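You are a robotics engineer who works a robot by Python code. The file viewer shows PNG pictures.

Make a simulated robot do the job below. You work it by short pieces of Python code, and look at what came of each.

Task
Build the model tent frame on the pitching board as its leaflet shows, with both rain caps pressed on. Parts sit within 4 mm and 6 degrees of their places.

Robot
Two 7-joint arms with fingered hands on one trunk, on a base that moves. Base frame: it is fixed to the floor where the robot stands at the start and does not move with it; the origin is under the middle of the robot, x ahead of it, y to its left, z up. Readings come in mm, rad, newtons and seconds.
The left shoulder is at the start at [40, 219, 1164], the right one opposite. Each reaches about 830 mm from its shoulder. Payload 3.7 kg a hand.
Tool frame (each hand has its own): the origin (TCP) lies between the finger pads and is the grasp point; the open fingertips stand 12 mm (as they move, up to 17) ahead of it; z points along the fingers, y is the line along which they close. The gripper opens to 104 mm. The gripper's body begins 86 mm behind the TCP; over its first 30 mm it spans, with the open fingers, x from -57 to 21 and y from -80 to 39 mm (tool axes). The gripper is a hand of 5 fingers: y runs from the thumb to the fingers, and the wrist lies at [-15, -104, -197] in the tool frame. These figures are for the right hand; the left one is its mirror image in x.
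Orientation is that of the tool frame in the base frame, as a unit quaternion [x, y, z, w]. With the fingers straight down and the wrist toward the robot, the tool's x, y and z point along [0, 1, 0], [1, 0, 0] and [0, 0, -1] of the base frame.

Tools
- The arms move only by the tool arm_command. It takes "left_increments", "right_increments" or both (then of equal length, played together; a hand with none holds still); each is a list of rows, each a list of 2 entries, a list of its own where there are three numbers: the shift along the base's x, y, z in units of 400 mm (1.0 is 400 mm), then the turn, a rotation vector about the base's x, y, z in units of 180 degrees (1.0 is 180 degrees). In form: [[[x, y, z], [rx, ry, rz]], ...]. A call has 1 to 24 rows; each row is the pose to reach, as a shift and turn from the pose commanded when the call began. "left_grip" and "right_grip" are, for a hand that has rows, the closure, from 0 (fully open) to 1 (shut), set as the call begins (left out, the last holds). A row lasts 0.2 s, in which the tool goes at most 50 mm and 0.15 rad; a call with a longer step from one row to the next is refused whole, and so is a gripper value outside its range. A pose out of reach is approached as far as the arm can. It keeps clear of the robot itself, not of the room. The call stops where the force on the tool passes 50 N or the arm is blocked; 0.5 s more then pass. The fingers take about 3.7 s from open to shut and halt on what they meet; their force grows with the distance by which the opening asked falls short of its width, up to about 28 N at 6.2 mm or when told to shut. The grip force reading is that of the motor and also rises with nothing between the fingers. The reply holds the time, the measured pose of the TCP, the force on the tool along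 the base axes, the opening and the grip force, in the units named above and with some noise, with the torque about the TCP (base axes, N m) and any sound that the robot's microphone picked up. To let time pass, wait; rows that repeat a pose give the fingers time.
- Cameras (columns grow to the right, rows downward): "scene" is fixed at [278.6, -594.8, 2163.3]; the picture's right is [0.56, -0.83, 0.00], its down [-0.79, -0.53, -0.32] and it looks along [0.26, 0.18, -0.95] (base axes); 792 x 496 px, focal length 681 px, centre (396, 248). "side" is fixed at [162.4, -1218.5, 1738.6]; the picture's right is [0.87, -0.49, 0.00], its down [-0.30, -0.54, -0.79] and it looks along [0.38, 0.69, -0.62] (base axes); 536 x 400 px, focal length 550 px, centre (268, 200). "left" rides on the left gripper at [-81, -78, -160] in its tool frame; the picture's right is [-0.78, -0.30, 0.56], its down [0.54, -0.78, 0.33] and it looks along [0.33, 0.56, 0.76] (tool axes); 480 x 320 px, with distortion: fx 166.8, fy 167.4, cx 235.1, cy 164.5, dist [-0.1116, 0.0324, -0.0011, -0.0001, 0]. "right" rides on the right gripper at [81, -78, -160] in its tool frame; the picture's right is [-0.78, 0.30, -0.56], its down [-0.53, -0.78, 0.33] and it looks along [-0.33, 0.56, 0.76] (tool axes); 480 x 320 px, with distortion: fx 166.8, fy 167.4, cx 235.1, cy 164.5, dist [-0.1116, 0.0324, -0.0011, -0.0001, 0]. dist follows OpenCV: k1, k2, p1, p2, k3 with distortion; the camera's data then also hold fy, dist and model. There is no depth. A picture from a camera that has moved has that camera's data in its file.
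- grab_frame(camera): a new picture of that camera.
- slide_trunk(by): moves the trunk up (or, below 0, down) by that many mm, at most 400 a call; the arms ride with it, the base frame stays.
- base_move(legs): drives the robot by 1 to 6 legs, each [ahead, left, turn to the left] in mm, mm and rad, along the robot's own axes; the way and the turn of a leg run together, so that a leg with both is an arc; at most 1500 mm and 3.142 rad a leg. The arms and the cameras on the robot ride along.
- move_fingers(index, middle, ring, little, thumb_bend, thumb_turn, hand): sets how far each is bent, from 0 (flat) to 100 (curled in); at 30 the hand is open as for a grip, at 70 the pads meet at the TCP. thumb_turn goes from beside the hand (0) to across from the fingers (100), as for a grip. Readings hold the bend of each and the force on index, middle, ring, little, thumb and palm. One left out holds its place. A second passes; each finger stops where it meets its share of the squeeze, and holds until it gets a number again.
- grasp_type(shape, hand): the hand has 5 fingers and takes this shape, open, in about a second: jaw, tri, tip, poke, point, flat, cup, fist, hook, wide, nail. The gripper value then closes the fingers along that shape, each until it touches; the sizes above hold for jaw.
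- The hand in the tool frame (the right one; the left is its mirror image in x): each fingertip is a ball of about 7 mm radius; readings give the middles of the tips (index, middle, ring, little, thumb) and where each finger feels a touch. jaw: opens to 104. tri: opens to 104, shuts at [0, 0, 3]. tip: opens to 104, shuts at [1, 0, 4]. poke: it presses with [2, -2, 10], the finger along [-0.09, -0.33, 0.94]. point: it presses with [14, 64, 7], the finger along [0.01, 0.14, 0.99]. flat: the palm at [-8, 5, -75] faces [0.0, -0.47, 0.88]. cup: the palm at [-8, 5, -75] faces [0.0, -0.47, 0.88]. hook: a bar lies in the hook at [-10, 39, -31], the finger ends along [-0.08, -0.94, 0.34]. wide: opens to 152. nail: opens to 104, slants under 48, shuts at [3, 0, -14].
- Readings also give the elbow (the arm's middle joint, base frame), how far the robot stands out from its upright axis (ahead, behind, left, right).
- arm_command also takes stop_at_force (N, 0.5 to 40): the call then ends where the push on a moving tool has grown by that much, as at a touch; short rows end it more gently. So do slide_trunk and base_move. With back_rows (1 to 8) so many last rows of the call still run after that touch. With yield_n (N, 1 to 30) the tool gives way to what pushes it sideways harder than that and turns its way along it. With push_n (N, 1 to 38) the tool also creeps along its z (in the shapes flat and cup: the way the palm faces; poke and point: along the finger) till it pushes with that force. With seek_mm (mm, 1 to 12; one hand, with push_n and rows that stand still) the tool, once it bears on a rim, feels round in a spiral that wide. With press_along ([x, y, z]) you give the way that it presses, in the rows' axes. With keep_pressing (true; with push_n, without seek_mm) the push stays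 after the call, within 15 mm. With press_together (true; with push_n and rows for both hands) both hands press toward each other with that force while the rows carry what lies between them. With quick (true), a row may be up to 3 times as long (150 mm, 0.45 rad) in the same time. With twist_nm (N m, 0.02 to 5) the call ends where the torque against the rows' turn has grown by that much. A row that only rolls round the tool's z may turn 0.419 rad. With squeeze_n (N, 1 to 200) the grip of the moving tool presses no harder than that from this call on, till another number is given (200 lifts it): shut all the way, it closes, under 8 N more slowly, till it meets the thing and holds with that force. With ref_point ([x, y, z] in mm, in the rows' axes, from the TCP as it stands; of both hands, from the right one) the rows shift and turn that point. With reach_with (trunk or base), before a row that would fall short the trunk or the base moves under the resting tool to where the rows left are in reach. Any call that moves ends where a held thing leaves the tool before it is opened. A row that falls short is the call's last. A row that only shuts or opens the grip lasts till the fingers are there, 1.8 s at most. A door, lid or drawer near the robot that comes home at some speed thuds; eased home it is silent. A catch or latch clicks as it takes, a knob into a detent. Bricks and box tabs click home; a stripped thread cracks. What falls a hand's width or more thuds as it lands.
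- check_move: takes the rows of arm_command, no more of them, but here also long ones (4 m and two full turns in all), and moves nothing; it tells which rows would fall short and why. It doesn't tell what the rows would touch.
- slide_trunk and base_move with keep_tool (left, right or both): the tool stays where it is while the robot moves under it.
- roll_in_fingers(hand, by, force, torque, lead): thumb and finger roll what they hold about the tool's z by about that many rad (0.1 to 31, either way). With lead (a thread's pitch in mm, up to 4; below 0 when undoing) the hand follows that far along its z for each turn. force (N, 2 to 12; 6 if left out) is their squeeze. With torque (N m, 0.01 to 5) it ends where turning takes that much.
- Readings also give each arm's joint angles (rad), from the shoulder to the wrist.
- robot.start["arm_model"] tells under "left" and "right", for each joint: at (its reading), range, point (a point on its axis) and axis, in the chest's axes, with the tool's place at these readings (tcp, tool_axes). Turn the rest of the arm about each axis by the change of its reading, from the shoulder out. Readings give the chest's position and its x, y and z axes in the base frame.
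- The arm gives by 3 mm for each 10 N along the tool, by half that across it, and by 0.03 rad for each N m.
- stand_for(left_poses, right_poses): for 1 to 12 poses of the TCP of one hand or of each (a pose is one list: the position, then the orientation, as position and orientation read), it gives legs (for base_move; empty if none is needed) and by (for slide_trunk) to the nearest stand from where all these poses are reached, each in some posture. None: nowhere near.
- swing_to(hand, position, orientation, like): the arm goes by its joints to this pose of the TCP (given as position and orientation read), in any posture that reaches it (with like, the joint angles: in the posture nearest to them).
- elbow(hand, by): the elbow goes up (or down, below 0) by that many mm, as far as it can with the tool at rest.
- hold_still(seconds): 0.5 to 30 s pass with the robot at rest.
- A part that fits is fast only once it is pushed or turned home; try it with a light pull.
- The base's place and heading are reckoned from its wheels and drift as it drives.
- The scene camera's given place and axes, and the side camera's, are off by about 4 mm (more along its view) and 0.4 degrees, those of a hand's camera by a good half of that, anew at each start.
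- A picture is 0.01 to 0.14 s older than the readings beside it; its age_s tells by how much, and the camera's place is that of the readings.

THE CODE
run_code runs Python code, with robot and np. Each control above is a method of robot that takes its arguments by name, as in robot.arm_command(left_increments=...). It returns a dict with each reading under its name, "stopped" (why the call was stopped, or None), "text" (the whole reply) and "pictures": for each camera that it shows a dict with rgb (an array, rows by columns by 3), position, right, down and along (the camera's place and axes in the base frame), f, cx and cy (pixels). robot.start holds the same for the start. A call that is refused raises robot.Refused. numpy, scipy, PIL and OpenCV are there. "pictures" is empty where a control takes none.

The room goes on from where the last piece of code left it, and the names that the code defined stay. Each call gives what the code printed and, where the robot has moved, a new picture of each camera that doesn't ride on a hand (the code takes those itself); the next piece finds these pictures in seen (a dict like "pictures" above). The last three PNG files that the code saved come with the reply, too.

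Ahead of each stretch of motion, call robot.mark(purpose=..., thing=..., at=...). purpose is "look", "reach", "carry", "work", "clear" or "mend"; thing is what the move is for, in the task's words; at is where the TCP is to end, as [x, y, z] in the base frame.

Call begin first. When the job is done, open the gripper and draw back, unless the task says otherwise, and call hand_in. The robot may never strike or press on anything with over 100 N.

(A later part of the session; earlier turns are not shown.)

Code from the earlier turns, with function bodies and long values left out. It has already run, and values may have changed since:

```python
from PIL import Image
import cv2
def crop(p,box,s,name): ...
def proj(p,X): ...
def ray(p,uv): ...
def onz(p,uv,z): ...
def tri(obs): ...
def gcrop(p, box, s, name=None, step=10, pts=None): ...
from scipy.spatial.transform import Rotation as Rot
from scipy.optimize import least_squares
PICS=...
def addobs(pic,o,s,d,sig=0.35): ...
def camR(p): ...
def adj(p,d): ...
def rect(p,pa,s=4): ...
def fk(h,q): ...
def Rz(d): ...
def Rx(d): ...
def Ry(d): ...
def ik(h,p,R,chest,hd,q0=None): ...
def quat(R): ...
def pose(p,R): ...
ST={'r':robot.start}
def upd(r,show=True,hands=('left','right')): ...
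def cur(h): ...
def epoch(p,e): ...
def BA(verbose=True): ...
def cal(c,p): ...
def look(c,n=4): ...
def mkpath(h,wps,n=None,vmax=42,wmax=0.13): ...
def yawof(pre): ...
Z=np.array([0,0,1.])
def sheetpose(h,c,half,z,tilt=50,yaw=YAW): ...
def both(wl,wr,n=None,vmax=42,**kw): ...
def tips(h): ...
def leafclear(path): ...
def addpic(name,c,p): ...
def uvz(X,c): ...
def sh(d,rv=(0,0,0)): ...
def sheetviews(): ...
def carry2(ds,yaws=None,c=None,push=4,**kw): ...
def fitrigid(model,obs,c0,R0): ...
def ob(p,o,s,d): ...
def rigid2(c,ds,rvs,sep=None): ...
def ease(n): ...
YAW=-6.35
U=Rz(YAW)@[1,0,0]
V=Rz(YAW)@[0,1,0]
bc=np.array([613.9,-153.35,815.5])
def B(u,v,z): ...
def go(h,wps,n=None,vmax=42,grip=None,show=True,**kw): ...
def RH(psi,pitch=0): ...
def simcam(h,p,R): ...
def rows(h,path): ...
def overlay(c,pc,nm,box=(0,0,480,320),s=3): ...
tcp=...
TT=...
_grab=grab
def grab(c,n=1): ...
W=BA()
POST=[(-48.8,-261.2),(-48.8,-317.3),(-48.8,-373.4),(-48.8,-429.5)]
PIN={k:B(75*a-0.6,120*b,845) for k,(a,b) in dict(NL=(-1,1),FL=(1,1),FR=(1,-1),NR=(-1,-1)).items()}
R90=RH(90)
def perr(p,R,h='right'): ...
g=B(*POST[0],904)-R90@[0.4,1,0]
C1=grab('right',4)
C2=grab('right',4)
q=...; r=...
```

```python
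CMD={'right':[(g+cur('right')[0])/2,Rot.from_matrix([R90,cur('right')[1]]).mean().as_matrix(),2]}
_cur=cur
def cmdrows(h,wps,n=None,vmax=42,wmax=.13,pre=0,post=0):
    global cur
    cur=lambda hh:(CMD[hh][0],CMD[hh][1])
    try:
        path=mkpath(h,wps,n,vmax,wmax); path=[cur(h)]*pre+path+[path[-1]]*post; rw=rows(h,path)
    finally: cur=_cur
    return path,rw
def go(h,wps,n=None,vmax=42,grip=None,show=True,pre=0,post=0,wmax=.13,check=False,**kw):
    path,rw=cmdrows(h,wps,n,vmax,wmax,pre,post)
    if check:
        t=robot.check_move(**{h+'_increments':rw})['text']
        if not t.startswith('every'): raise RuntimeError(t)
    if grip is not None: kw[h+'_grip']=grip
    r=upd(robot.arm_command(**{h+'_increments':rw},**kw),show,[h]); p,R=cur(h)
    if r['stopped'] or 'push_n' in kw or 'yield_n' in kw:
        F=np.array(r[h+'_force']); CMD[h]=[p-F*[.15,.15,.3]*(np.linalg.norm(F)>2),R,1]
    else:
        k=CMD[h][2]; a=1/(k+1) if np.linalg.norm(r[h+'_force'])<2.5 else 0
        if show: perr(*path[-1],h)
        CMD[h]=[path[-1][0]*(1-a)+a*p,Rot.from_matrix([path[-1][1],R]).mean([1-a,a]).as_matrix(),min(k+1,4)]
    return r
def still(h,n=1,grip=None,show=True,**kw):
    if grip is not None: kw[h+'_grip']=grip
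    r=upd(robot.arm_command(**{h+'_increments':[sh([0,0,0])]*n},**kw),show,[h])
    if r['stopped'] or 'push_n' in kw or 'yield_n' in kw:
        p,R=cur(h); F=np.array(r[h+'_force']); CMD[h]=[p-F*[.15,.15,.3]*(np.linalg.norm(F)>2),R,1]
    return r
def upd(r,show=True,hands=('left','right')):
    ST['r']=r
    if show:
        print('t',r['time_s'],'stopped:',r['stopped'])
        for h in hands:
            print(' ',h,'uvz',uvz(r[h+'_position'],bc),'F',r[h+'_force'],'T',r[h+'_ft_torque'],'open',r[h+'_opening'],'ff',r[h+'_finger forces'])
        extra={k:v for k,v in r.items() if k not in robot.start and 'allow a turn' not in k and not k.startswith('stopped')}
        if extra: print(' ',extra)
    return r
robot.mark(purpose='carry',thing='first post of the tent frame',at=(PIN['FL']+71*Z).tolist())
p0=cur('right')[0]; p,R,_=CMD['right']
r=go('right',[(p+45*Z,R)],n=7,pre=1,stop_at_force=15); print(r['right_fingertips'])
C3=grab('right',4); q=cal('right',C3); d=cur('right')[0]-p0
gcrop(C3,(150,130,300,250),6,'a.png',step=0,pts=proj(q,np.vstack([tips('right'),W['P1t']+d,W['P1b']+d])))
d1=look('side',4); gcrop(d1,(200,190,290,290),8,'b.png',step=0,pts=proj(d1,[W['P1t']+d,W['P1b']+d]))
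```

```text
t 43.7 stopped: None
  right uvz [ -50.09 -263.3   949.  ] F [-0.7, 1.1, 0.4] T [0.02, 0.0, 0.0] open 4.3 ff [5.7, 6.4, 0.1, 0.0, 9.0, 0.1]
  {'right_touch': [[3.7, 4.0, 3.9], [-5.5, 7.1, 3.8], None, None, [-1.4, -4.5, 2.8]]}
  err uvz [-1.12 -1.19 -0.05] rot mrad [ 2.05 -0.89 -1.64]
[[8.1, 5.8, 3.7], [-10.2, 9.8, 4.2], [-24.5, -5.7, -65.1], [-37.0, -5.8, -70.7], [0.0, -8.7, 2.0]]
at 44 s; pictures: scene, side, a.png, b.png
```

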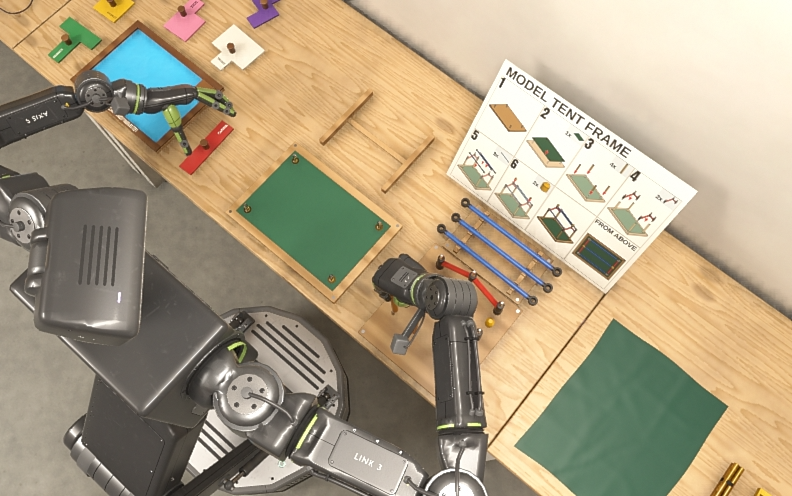

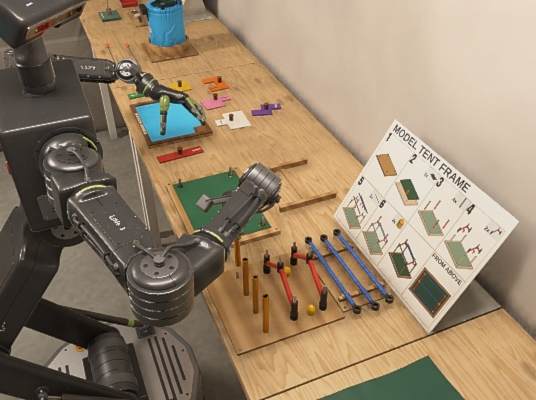

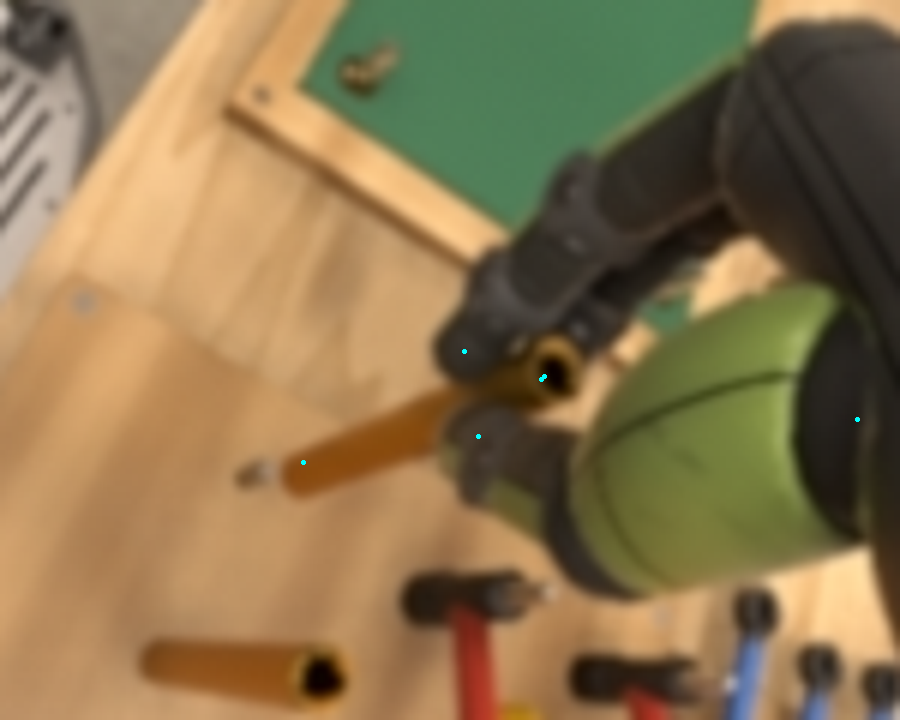

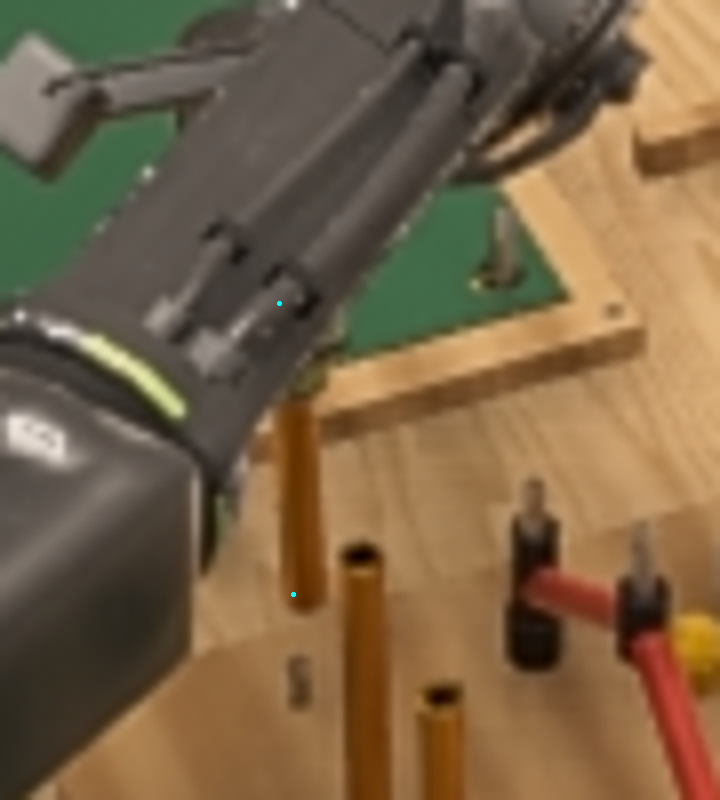

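```python
from scipy.ndimage import map_coordinates
def samp(img,uv): return map_coordinates(img,[uv[:,1]-.5,uv[:,0]-.5],order=1,mode='nearest')
def centres(q,img,A,Bp,rad,ts,search=4.0,minc=15):
    # img: high inside the rod. returns centre points of the band across the rod
    out=[]; ax=(Bp-A)/np.linalg.norm(Bp-A)
    for t in ts:
        X=A+(Bp-A)*t; n3=np.cross(ax,X-q['position']); n3/=np.linalg.norm(n3)
        mmpx=1/np.linalg.norm(np.diff(proj(q,[X,X+n3]),axis=0)); 
        c=proj(q,X)[0]; tv=proj(q,X+ax)[0]-c; tv/=np.linalg.norm(tv); nv=np.array([-tv[1],tv[0]])
        rp=abs((proj(q,X+rad*n3)[0]-c)@nv); s=np.arange(-(rp+search+4),rp+search+4,0.1); pr=samp(img,c+s[:,None]*nv)
        gr=np.gradient(np.convolve(pr,np.hanning(21)/np.hanning(21).sum(),'same')); gr[:12]=gr[-12:]=0
        k=int(round(rp*10)); ii=np.arange(len(s))[np.abs(s)<search]; sc=np.minimum(gr[ii-k],-gr[ii+k])+0.3*(gr[ii-k]-gr[ii+k]); i0=ii[sc.argmax()]
        e=[]
        for sg,j in [(1,i0-k),(-1,i0+k)]:
            for it in range(3):
                w=np.arange(max(0,j-18),min(len(s),j+19)); gg=np.clip(sg*gr[w],0,None)**2; j=int(round((w*gg).sum()/(gg.sum()+1e-12))) if gg.sum()>0 else j
            e.append(((s[w]*gg).sum()/(gg.sum()+1e-12),np.sqrt(gg).sum()))
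        if min(e[0][1],e[1][1])>minc and abs((e[1][0]-e[0][0])/2-rp)<1.0: out.append(c+nv*(e[0][0]+e[1][0])/2)
    return np.array(out).reshape(-1,2)
def linedist(q,uv,A,Bp):
    o,v=ray(q,uv); n=np.cross(Bp-A,A-o); n/=np.linalg.norm(n); return (v@n)*q['f']
def orange(q): f=q['f32']; return -f[...,2]
def darkspot(q,uv,r=4):
    f=q['f32'][...,0]; uv=np.array(uv,float)
    for i in range(6):
        yy,xx=np.mgrid[:f.shape[0],:f.shape[1]]+.5; m=(xx-uv[0])**2+(yy-uv[1])**2<r*r
        w=np.clip(np.percentile(f[m],55)-f,0,None)*m; uv=np.array([(w*xx).sum(),(w*yy).sum()])/w.sum()
    return uv
LP=110.
def fitpost(cams,T0,B0,ts=np.linspace(.4,.93,16),top=None,zprior=None):
    T,Bt=T0.copy(),B0.copy()
    for it in range(2):
        cs=[centres(q,orange(q),T,Bt,6.5,ts,search=5 if it==0 else 2) for q in cams]
        def un(x): d=np.array([x[3],x[4],-1]); return x[:3],x[:3]+LP*d/np.linalg.norm(d)
        def f(x):
            a,b=un(x); r=[linedist(q,uv,a,b)/0.3 for q,c in zip(cams,cs) for uv in c]+list((a-T0)/[3,3,1.0])+list((b-B0)/10)
            if top is not None: r+=list((proj(top[0],a)[0]-top[1])/0.2)
            return np.array(r)
        s=least_squares(f,np.r_[T,(Bt-T)[:2]/LP],loss='soft_l1'); T,Bt=un(s.x)
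    print('  post top',uvz(T,bc),'bottom',uvz(Bt,bc),'n',[len(c) for c in cs],'rms',np.sqrt(np.mean(s.fun**2)).round(2))
    return T,Bt,cs
T,Bt,cs=fitpost([q,d1],W['P1t']+d,W['P1t']+d-LP*Z,top=(q,darkspot(q,proj(q,W['P1t']+d)[0])))
def intool(X): p,R=cur('right'); return (np.array(X)-p)@R
def inworld(X): p,R=cur('right'); return np.array(X)@R.T+p
def align(a,b):
    a=a/np.linalg.norm(a); b=b/np.linalg.norm(b); c=np.cross(a,b); s=np.linalg.norm(c)
    return Rot.from_rotvec(c/(s+1e-12)*np.arctan2(s,a@b)).as_matrix()
HT=intool([T,Bt]); print(HT)
def postpose(X,Rb=R90):
    R=align(Rb@(HT[0]-HT[1]),Z)@Rb; return X-R@HT[1],R
pg,Rg=postpose(PIN['FL']+7*Z); p,R,_=CMD['right']
r=go('right',[(p+18*Z+40*V,R),(pg+20*Z-35*V-10*U,Rg),(pg,Rg)],check=True)
def lookL(n=4):
    p=_grab('left',n); q=dict(ST['pp']['leftP']); q['rgb']=p['rgb']; q['f32']=p['f32']; return q
def around(q,X,half,s,nm=None,pts=None):
    c=proj(q,X).mean(0).round().astype(int); return gcrop(q,(c[0]-half,c[1]-half,c[0]+half,c[1]+half),s,nm,step=0,pts=pts)
def side_by(ims,nm):
    o=Image.new('RGB',(sum(i.width for i in ims),max(i.height for i in ims))); x=0
    for i in ims: o.paste(i,(x,0)); x+=i.width
    o.save(nm)
def measpost(pin,nm='a.png'):
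    global HT
    qr,ql=look('right'),lookL(); T0,B0=inworld(HT)
    T,Bt,cs=fitpost([qr,ql],T0,B0,top=(qr,darkspot(qr,proj(qr,T0)[0]))); HT=intool([T,Bt])
    side_by([around(q,[T,Bt,pin],45,7,pts=np.vstack([c,proj(q,[T,Bt,pin,pin-26.5*Z])])) for q,c in zip([qr,ql],cs)],nm)
    print('  bottom-pin',(Bt-pin)@Rz(YAW),'in tool',HT.ravel()); return T,Bt
T,Bt=measpost(PIN['FL']); print(cur('left')[0])
```

```text
post top [ -47.45 -260.96  962.5 ] bottom [ -46.24 -263.72  852.54] n [16, 15] rms 0.9
[[ -2.62   2.41 -13.49]
 [ -3.86  -0.79  96.46]]
t 47.1 stopped: None
  right uvz [ 68.45 117.24 949.6 ] F [0.7, -1.0, -0.8] T [0.0, 0.0, 0.01] open 2.8 ff [6.5, 11.9, 0.0, 0.0, 9.9, 0.0]
  {'right_touch': [[4.1, 3.8, 3.2], [-8.3, 8.5, 4.3], None, None, [-0.8, -0.5, 2.0]]}
  err uvz [-3.17 -0.74  1.12] rot mrad [ 0.4  -1.63 -1.3 ]
  post top [ 71.08 122.79 964.04] bottom [ 66.23 113.84 854.51] n [15, 16] rms 0.61
  bottom-pin [-8.17 -6.16  9.51] in tool [ -2.48   5.97 -14.29   1.3   -6.2   94.97]
[622.  100.6 926.5]
at 47 s; pictures: scene, side, a.png
```

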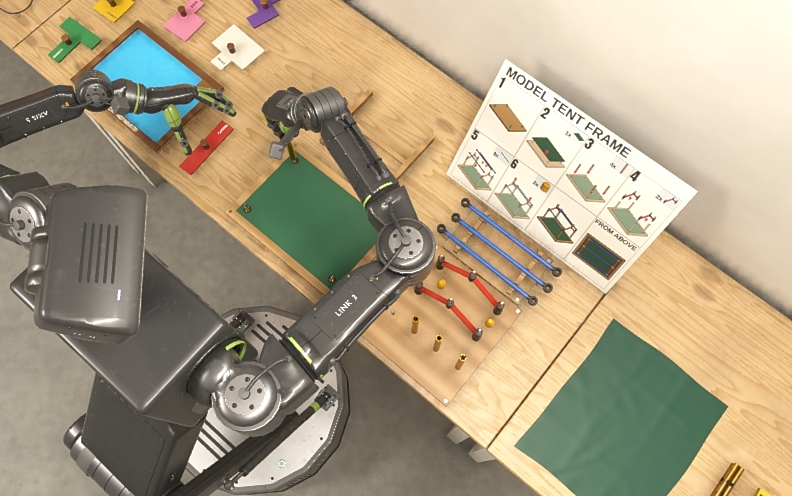

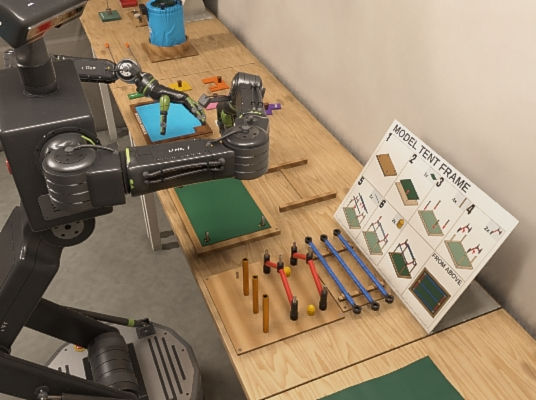

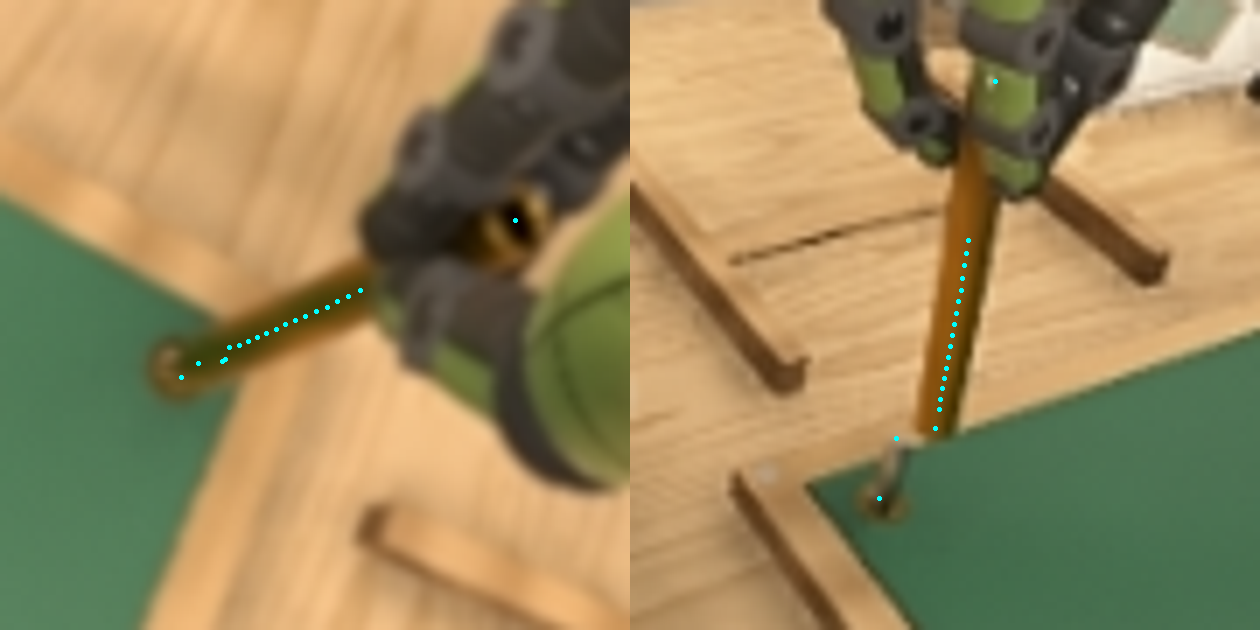

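```python
print(r['right_fingertips'])
REFL=dict(ST['pp']['leftP']); REFL['tcp']=np.array(tcp['leftP'])
LM=[W[k] for k in ['sNL','sNR','sFL','bsNL','lBL']]+[onz(REFL,(220+x/5,60+y/5),z) for x,y,z in [(478,1000,808),(160,540,810),(197,465,808),(62,302,812),(296,255,812),(457,388,808),(1080,634,806),(660,357,806)]]
def lookL(n=4,verbose=False):
    p=_grab('left',n); q=dict(REFL); q['rgb']=p['rgb']; q['f32']=p['f32']; q['position']=REFL['position']+cur('left')[0]-REFL['tcp']
    g0=cv2.cvtColor(REFL['rgb'],cv2.COLOR_RGB2GRAY).astype(np.float32); g1=cv2.cvtColor(p['rgb'],cv2.COLOR_RGB2GRAY).astype(np.float32)
    Xs=[];us=[]
    for X in LM:
        u0=proj(REFL,X)[0]; x,y=u0.astype(int); m=cv2.matchTemplate(g1[y-11:y+12,x-11:x+12],g0[y-6:y+7,x-6:x+7],cv2.TM_CCOEFF_NORMED)
        j,i=np.unravel_index(m.argmax(),m.shape)
        if m.max()<.93 or min(i,j)==0 or max(i,j)==10: continue
        a=m[j-1:j+2,i-1:i+2].astype(float); gx=(a[1,2]-a[1,0])/2; gy=(a[2,1]-a[0,1])/2; H=np.array([[a[1,2]+a[1,0]-2*a[1,1],(a[2,2]+a[0,0]-a[0,2]-a[2,0])/4],[0,a[2,1]+a[0,1]-2*a[1,1]]]); H[1,0]=H[0,1]
        Xs.append(X); us.append(u0+[i-5,j-5]-np.linalg.solve(H,[gx,gy]))
    sg=np.array([.7,.7,.7,.006,.006,.006])
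    s=least_squares(lambda x:np.r_[x,((proj(adj(q,x*sg),Xs)-us)/.15).ravel()],np.zeros(6),loss='soft_l1')
    if verbose: print('  left reg',len(Xs),s.x,np.sqrt(np.mean(s.fun**2)))
    return adj(q,s.x*sg)
lookL(verbose=True)
T,Bt=measpost(PIN['FL'])
pg,Rg=postpose(PIN['FL']+4*Z)
r=go('right',[(pg,Rg)],n=3,squeeze_n=9,grip=1.0); print(r['right_fingertips'])
T,Bt=measpost(PIN['FL'],'b.png')
```

```text
[[8.2, 3.0, 3.0], [-12.0, 9.9, 4.0], [-24.7, -3.6, -64.9], [-37.0, -5.8, -70.7], [1.2, -6.6, 2.1]]
  left reg 9 [-0.4  -2.64  1.63 -0.28  0.19 -0.09] 0.8578358024981428
  post top [ 71.71 123.54 963.  ] bottom [ 67.3  115.07 853.42] n [16, 16] rms 1.04
  bottom-pin [-7.1  -4.93  8.42] in tool [ -3.12   6.69 -13.24   0.22  -5.01  96.08]
t 48.1 stopped: None
  right uvz [ 74.83 114.23 944.3 ] F [0.0, 0.3, 0.2] T [0.0, 0.02, -0.04] open 0.6 ff [23.2, 25.1, 0.1, 0.1, 3.6, 0.0]
  {'right_touch': [[5.9, 8.9, 0.1], [-5.5, 10.2, 1.1], None, None, [2.2, 5.1, 0.5]]}
  err uvz [ 3.13 -0.53 -0.73] rot mrad [1.25 0.37 0.65]
[[9.0, 4.3, 3.8], [-10.0, 6.8, 3.5], [-24.7, -3.6, -64.9], [-37.0, -5.8, -70.7], [2.6, -0.9, 0.8]]
  post top [ 75.55 120.74 959.05] bottom [ 88.6  127.29 850.02] n [0, 16] rms 0.4
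  bottom-pin [14.2   7.29  5.02] in tool [ -1.16   8.06 -13.93 -10.92   2.81  95.51]
at 48 s; pictures: scene, side, a.png, b.png
```

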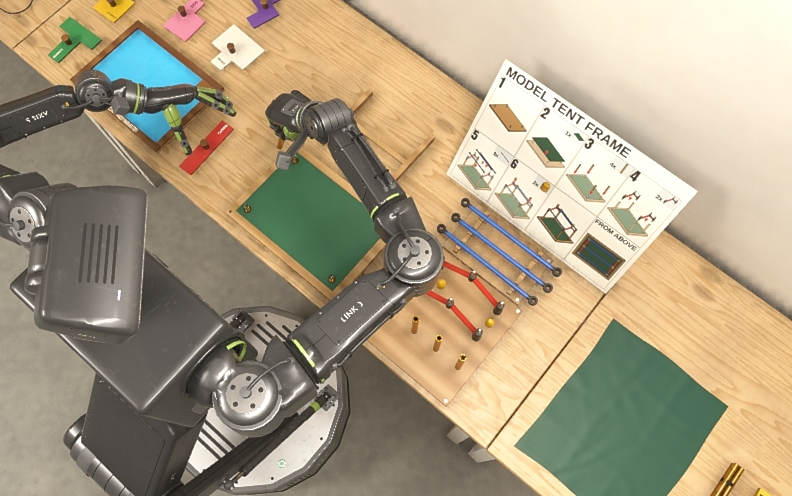

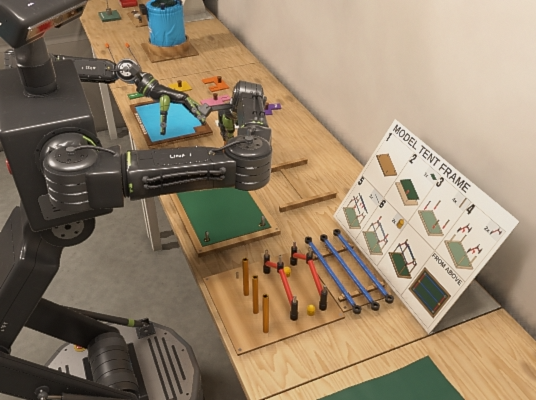

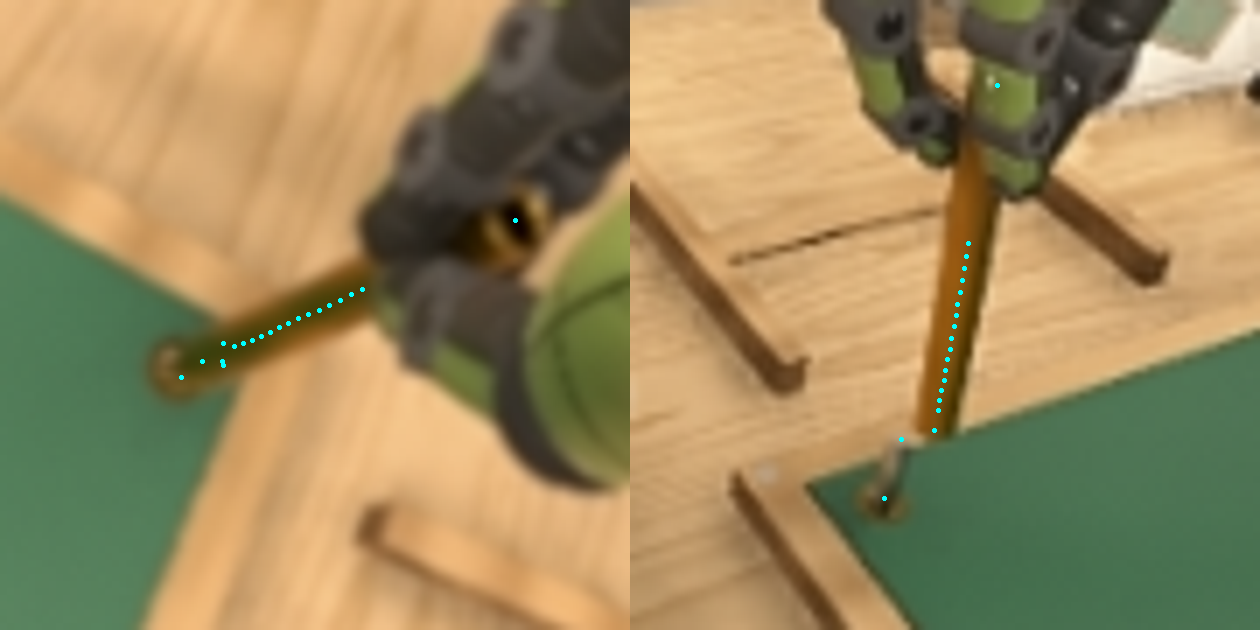

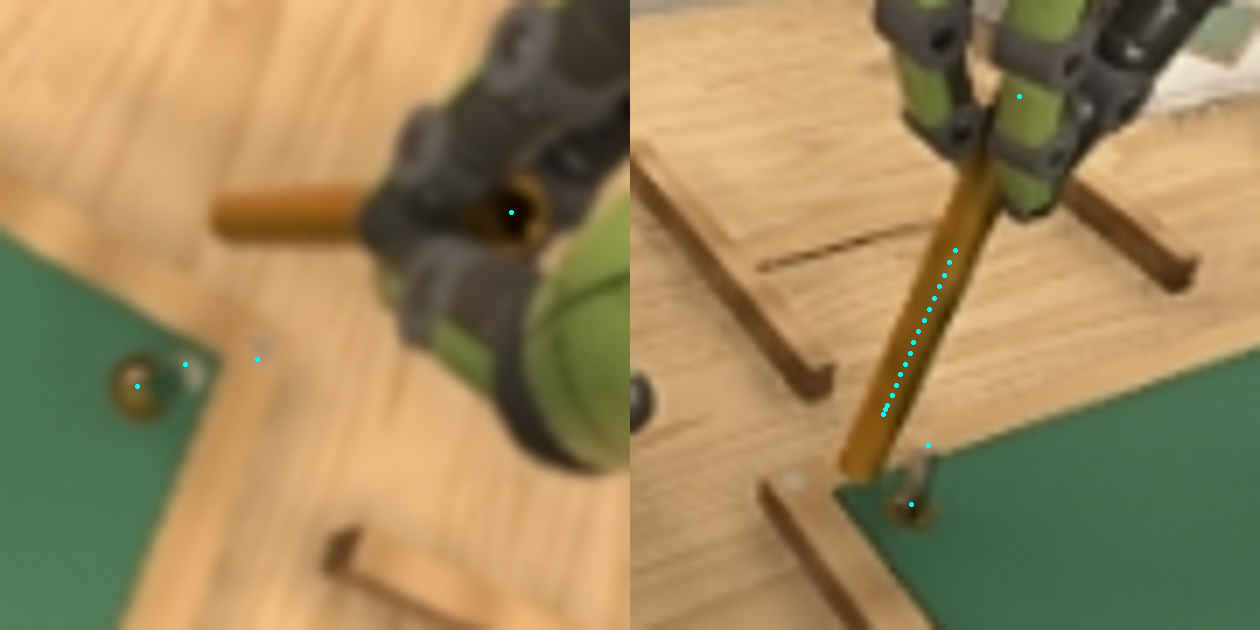

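```python
qr,ql=look('right'),lookL()
cr=proj(qr,[T,Bt,PIN['FL']]).mean(0).round()-45; cl=proj(ql,[T,Bt,PIN['FL']]).mean(0).round()-45
Xb,e=tri([(qr,cr+np.array([226,218])/7),(ql,cl+np.array([858-630,471])/7)]); print(uvz(Xb,bc),e)
HT=intool([T,Xb]); T,Bt=measpost(PIN['FL']); 
side_by([around(qr,[T],30,10),around(ql,[T],30,10)],'b.png')
print(ST['r']['right_bend'],ST['r']['right_finger_force'])
```

```text
[ 66.37 152.16 854.72] [array([-0.1, -0. ]), array([-0., -0.])]
  post top [ 75.37 120.6  959.3 ] bottom [ 66.53 151.76 854.18] n [16, 16] rms 0.31
  bottom-pin [-7.87 31.76  9.18] in tool [ -0.99   7.95 -14.2   11.04  27.63  93.35]
[70.0, 70.0, 100.0, 100.0, 74.0, 100.0] 9.3
at 48 s; pictures: a.png, b.png
```

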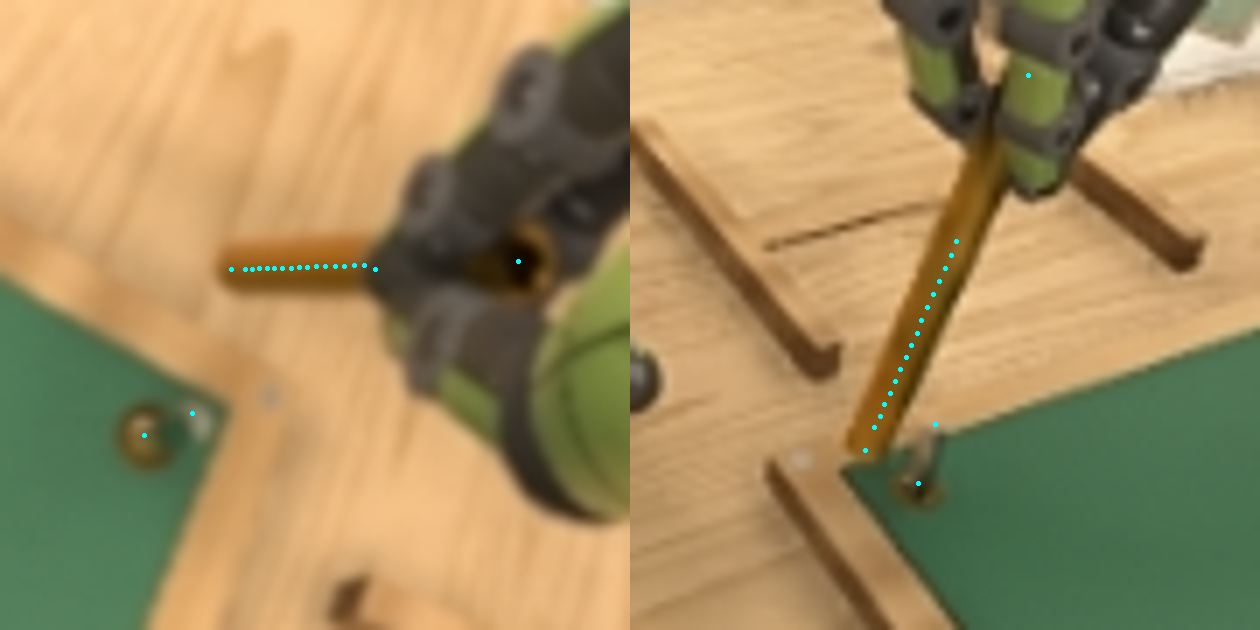

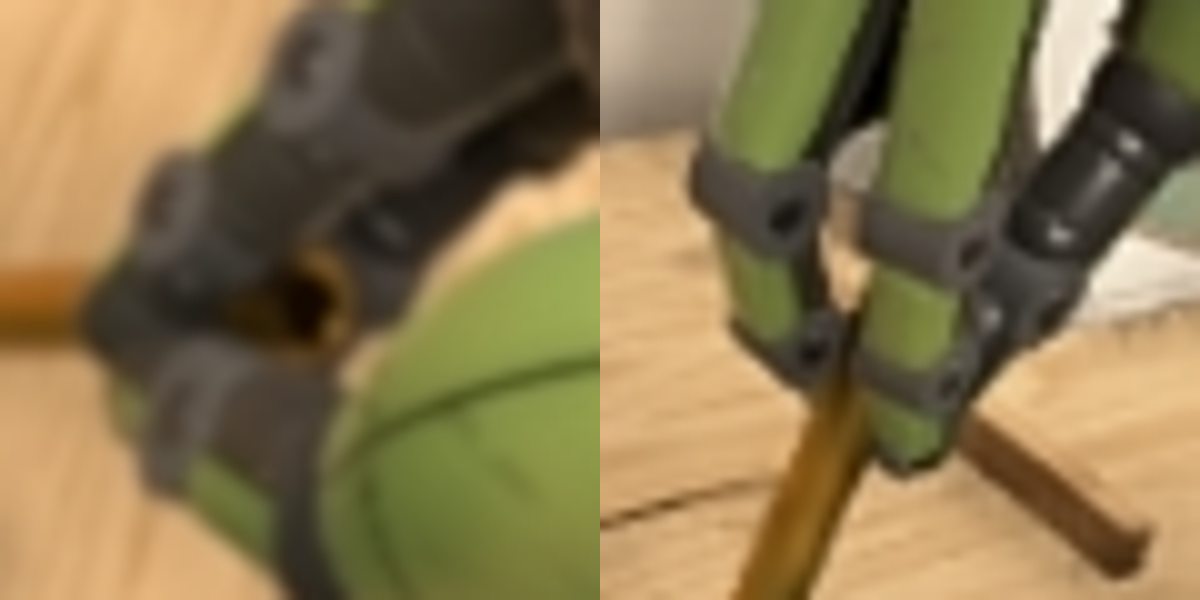

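```python
pg,Rg=postpose(PIN['FL']+4.5*Z)
r=go('right',[(pg,Rg)],n=4); print(r['right_fingertips'])
def findpost(qr,ql):
    # coarse search of the lean about the top
    T0,B0=inworld(HT); best=None; ts=np.linspace(.4,.92,10)[:,None]
    for du in np.arange(-30,31,2.5):
        for dv in np.arange(-30,31,2.5):
            b=B0+du*U+dv*V; b=T0+(b-T0)*LP/np.linalg.norm(b-T0); X=T0+(b-T0)*ts
            s=sum(samp(q['f32'][...,2],proj(q,X)).mean() for q in (qr,ql))
            if best is None or s<best[0]: best=(s,b)
    return T0,best[1]
def measpost(pin,nm='a.png'):
    global HT
    qr,ql=look('right'),lookL(); T0,B0=findpost(qr,ql)
    T,Bt,cs=fitpost([qr,ql],T0,B0,top=(qr,darkspot(qr,proj(qr,T0)[0]))); HT=intool([T,Bt])
    side_by([around(q,[T,Bt,pin],45,7,pts=np.vstack([c,proj(q,[T,Bt,pin,pin-26.5*Z])])) for q,c in zip([qr,ql],cs)],nm)
    print('  bottom-pin',(Bt-pin)@Rz(YAW),'in tool',HT.ravel()); return T,Bt
T,Bt=measpost(PIN['FL'])
```

```text
t 49.2 stopped: None
  right uvz [ 76.17 109.35 947.  ] F [-0.3, -0.5, 0.1] T [-0.01, -0.03, 0.01] open 0.3 ff [18.7, 20.9, 0.1, 0.0, 3.9, 0.0]
  {'right_touch': [[5.9, 9.2, 0.8], [-5.9, 9.4, 0.9], None, None, [1.4, 5.5, 0.3]]}
  err uvz [ 1.28 -0.28  0.07] rot mrad [5.38 2.49 4.26]
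[[9.6, 3.6, 4.4], [-10.0, 6.8, 3.5], [-24.7, -3.6, -64.9], [-37.0, -5.8, -70.7], [2.6, -0.9, 0.8]]
  post top [ 76.78 119.36 959.12] bottom [ 73.9  121.19 849.18] n [16, 16] rms 0.45
  bottom-pin [-0.5   1.19  4.18] in tool [ -2.04   7.76 -13.54  12.56  28.64  93.47]
at 49 s; pictures: scene, side, a.png
```

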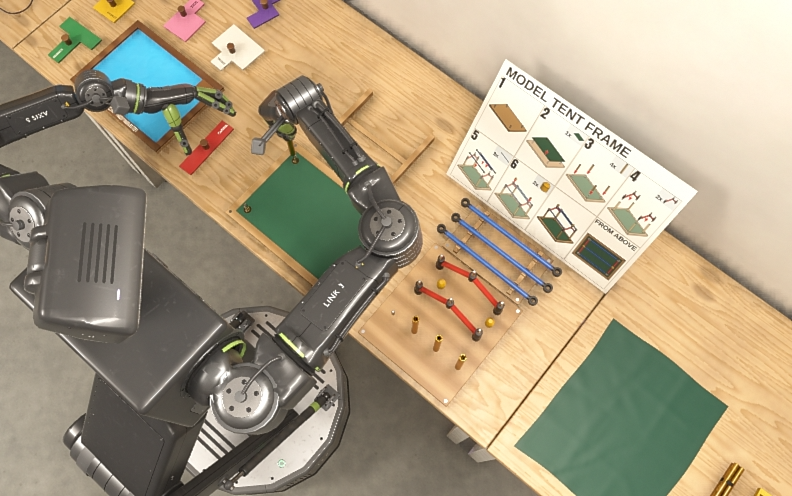

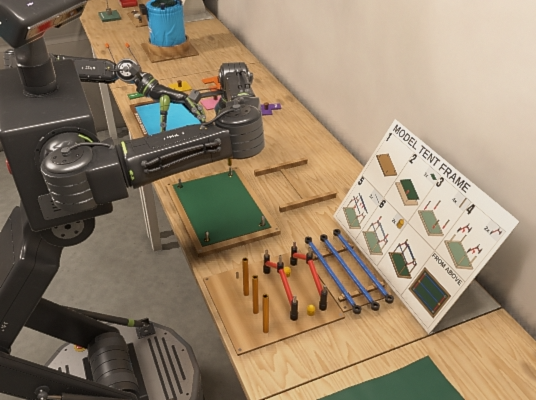

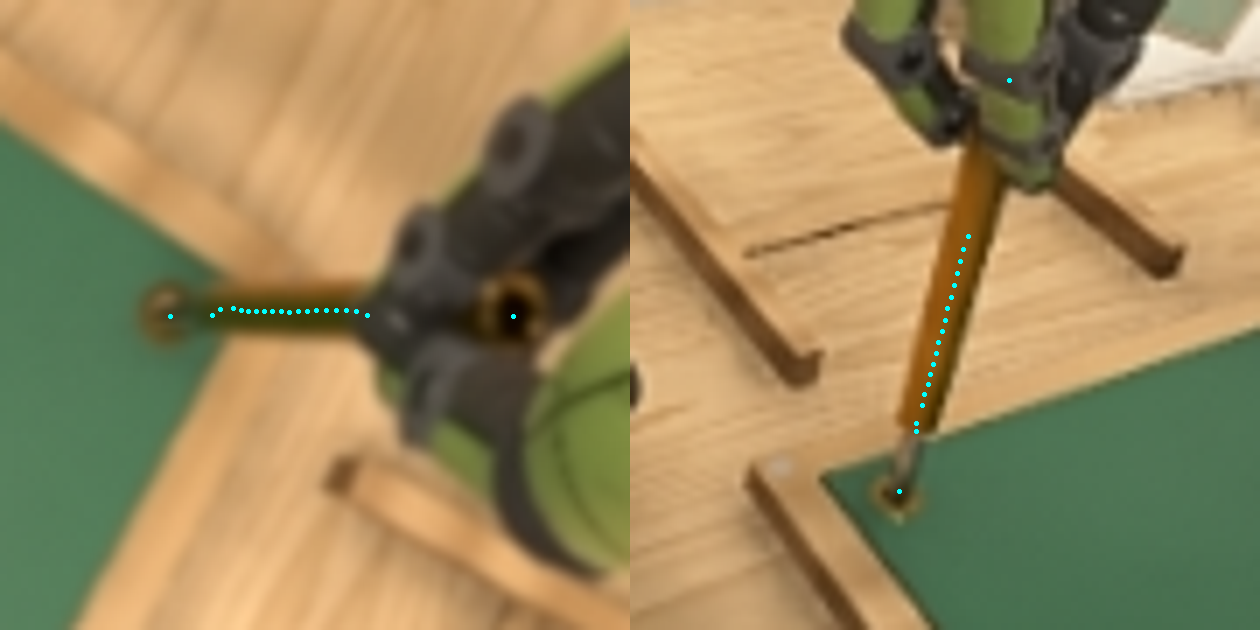

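```python
p,R,_=CMD['right']
r=go('right',[(p-4*Z-0.8*V+.5*U,R),(p-10*Z-0.8*V,R),(p-18*Z-1.5*U+.3*V,R),(p-38*Z-1.5*U+.3*V,R)],n=11,stop_at_force=14); print(r['right_fingertips'])
T,Bt=measpost(PIN['FL'])
```

```text
t 51.9 stopped: None
  right uvz [ 73.41 112.46 912.5 ] F [1.0, -1.5, 7.7] T [0.04, -0.02, -0.01] open 0.2 ff [22.4, 24.9, 0.1, 0.0, 5.2, 0.1]
  {'right_touch': [[6.0, 6.2, -0.5], [-5.4, 8.6, -0.4], None, None, [1.3, 4.0, -0.3]]}
  err uvz [-0.23  2.59  3.56] rot mrad [ 8.62 -1.93  1.99]
[[9.6, 3.6, 4.4], [-10.1, 5.7, 3.1], [-24.7, -3.6, -64.9], [-37.0, -5.8, -70.7], [3.4, -1.9, 0.7]]
  post top [ 74.17 122.38 926.22] bottom [ 74.16 119.82 816.25] n [16, 16] rms 0.75
  bottom-pin [ -0.24  -0.18 -28.75] in tool [ -2.39   7.46 -15.03   9.84  23.56  93.1 ]
at 52 s; pictures: scene, side, a.png
```

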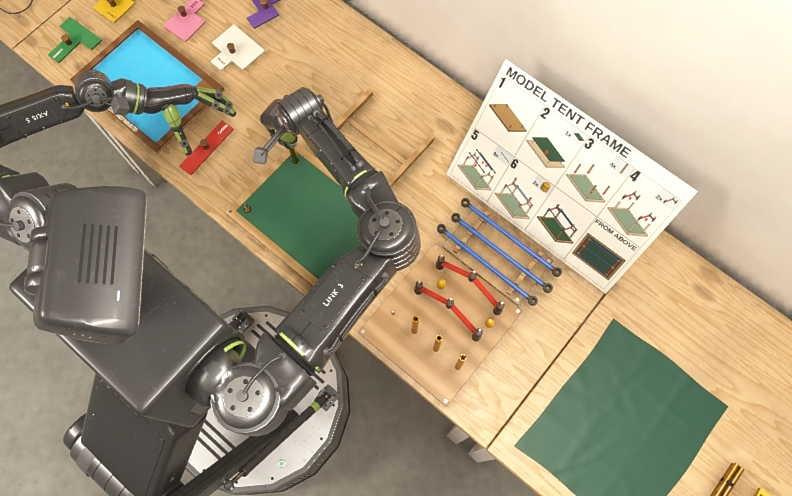

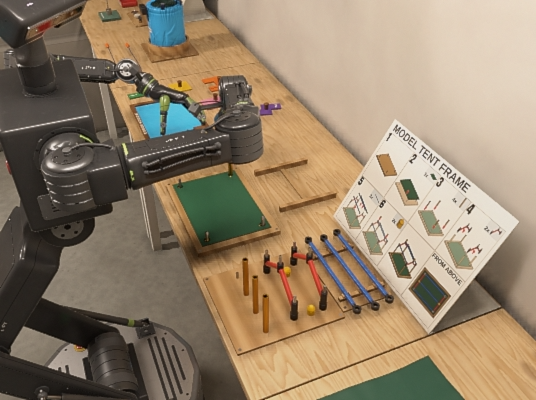

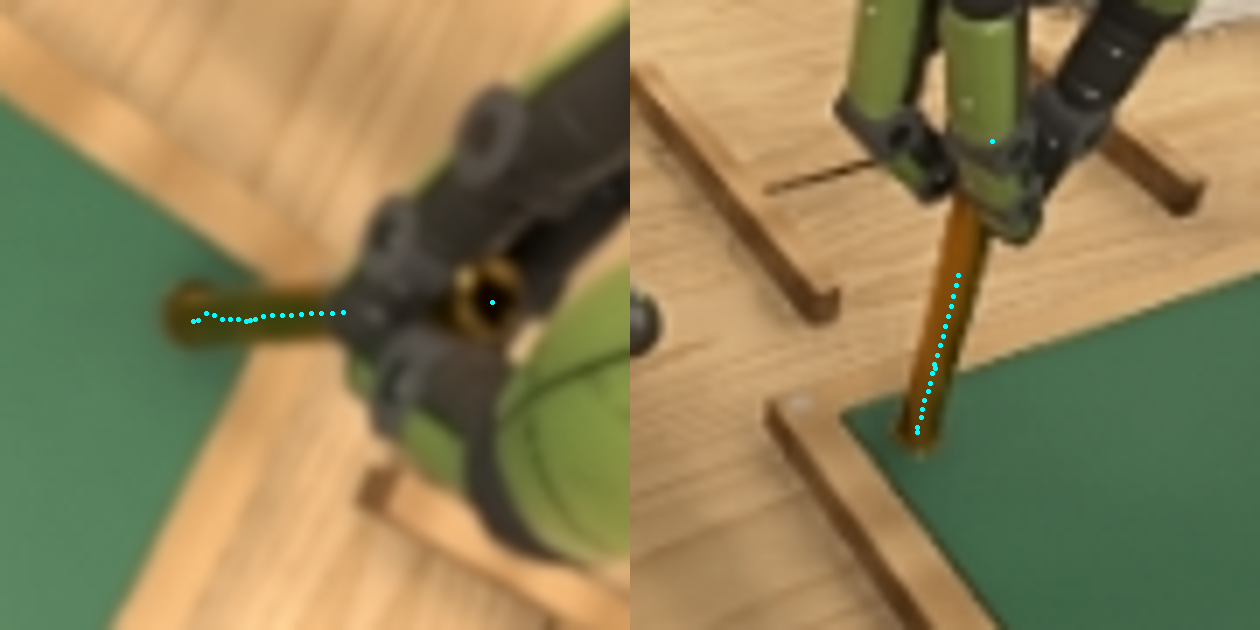

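```python
p,R,_=CMD['right']
robot.mark(purpose='clear',thing='first post of the tent frame',at=(p+50*Z).tolist())
r=go('right',[(p-5*V+1*Z,R)],n=1)
r=upd(robot.move_fingers(hand='right',index=57,thumb_bend=58),hands=['right']); print(r['right_fingertips'],r['right_bend'])
T,Bt=measpost(PIN['FL'])
```

```text
t 52.6 stopped: None
  right uvz [ 74.15 106.71 912.2 ] F [1.5, 1.9, 4.5] T [0.02, -0.04, 0.0] open 0.2 ff [20.0, 22.7, 0.0, 0.0, 4.0, 0.0]
  {'right_touch': [[5.5, 8.4, -1.5], [-5.8, 9.8, -0.2], None, None, [2.2, 3.5, -0.1]]}
  err uvz [0.51 1.83 2.26] rot mrad [ 8.62 -1.93  1.99]
t 53.8 stopped: None
  right uvz [ 73.55 106.74 913.  ] F [0.7, 0.7, 4.9] T [0.04, -0.01, 0.01] open 17.0 ff [9.5, 9.6, 0.1, 0.0, 0.0, 0.0]
  {'left_mean force': [0.31, -0.29, 0.06], 'right_mean force': [0.37, 0.24, 5.15], 'right_touch': [[7.4, 11.2, -0.1], [-6.0, 12.3, 0.5], None, None, None]}
[[10.0, 8.1, 2.8], [-9.4, 7.5, 3.7], [-24.7, -3.6, -64.9], [-36.9, -6.3, -71.4], [-0.3, -23.5, 3.1]] [70.0, 70.0, 100.0, 100.0, 58.0, 100.0]
  post top [ 73.15 119.26 926.57] bottom [ 75.18 119.88 816.59] n [16, 16] rms 0.89
  bottom-pin [  0.78  -0.12 -28.41] in tool [ -1.25  10.07 -15.43   8.67  29.13  92.45]
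at 54 s; pictures: scene, side, a.png
```

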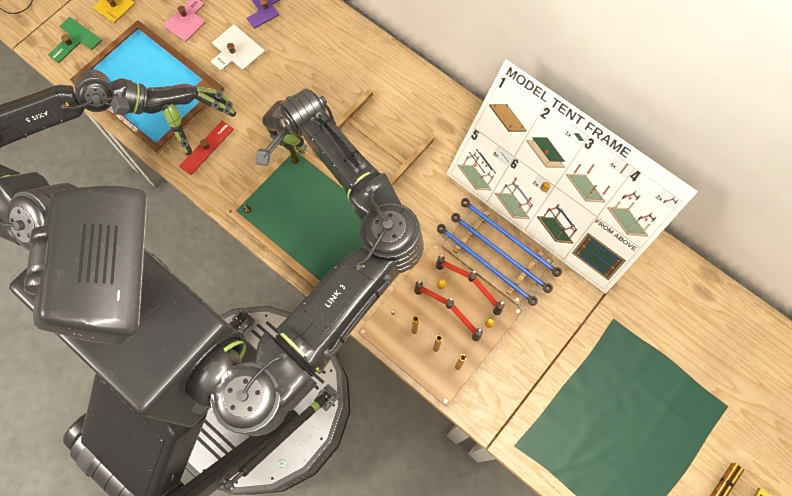

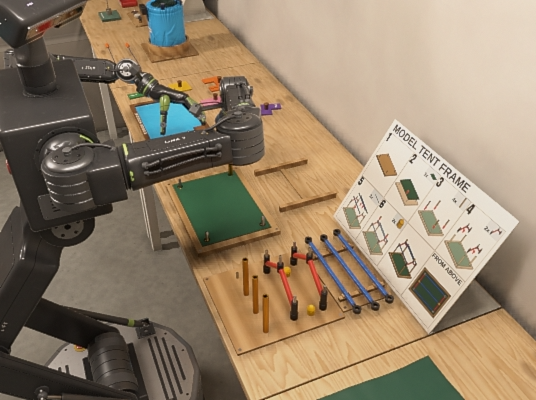

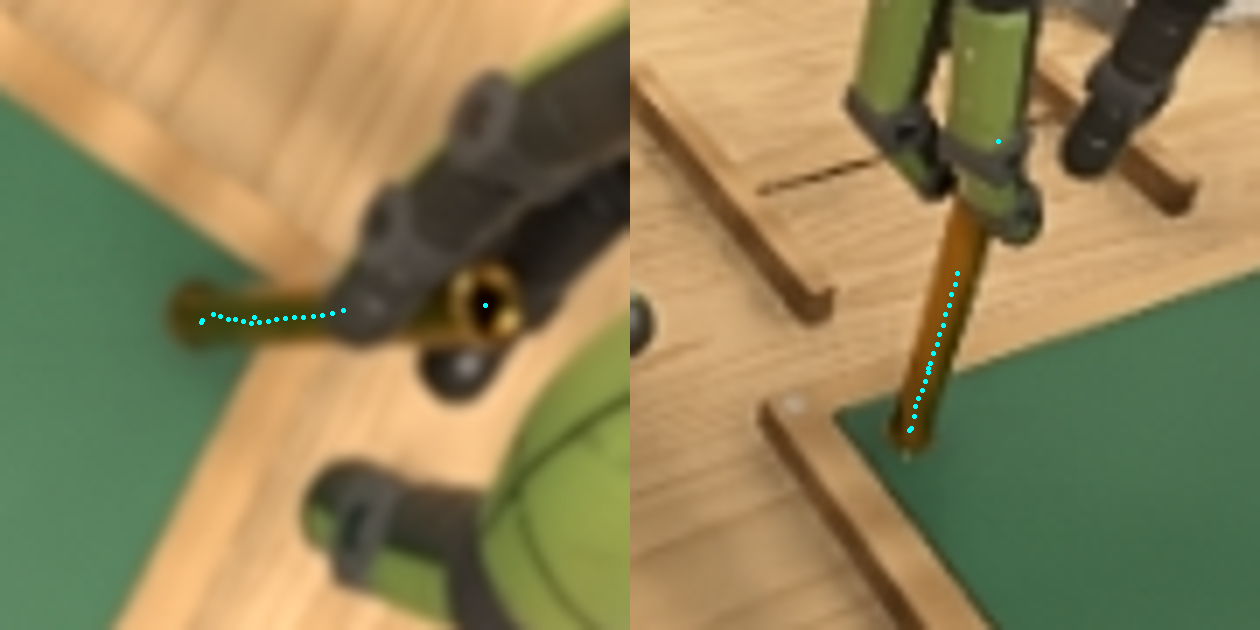

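```python
r=still('right',1,grip=0.66); print(r['right_fingertips'],r['right_bend'],r['right_shape'])
T,Bt=measpost(PIN['FL'])
```

```text
t 55.6 stopped: None
  right uvz [ 74.31 107.13 909.1 ] F [-0.7, -0.7, 0.0] T [0.06, 0.01, -0.03] open 37.6 ff [0.0, 0.0, 0.0, 0.0, 0.0, 0.0]
  {'left_mean force': [-0.19, 0.09, 0.17], 'right_mean force': [0.08, -0.46, 1.66]}
[[7.9, 25.5, 4.3], [-9.6, 25.0, 4.7], [-25.0, -7.4, -55.7], [-37.7, -8.4, -61.5], [1.0, -25.5, 3.6]] [56.0, 56.0, 95.0, 96.0, 55.0, 100.0] tri
  post top [ 75.44 119.54 925.09] bottom [ 72.92 121.39 815.13] n [13, 16] rms 1.19
  bottom-pin [ -1.48   1.39 -29.87] in tool [ -2.98   9.49 -17.66  11.27  30.16  89.43]
at 56 s; pictures: scene, side, a.png
```

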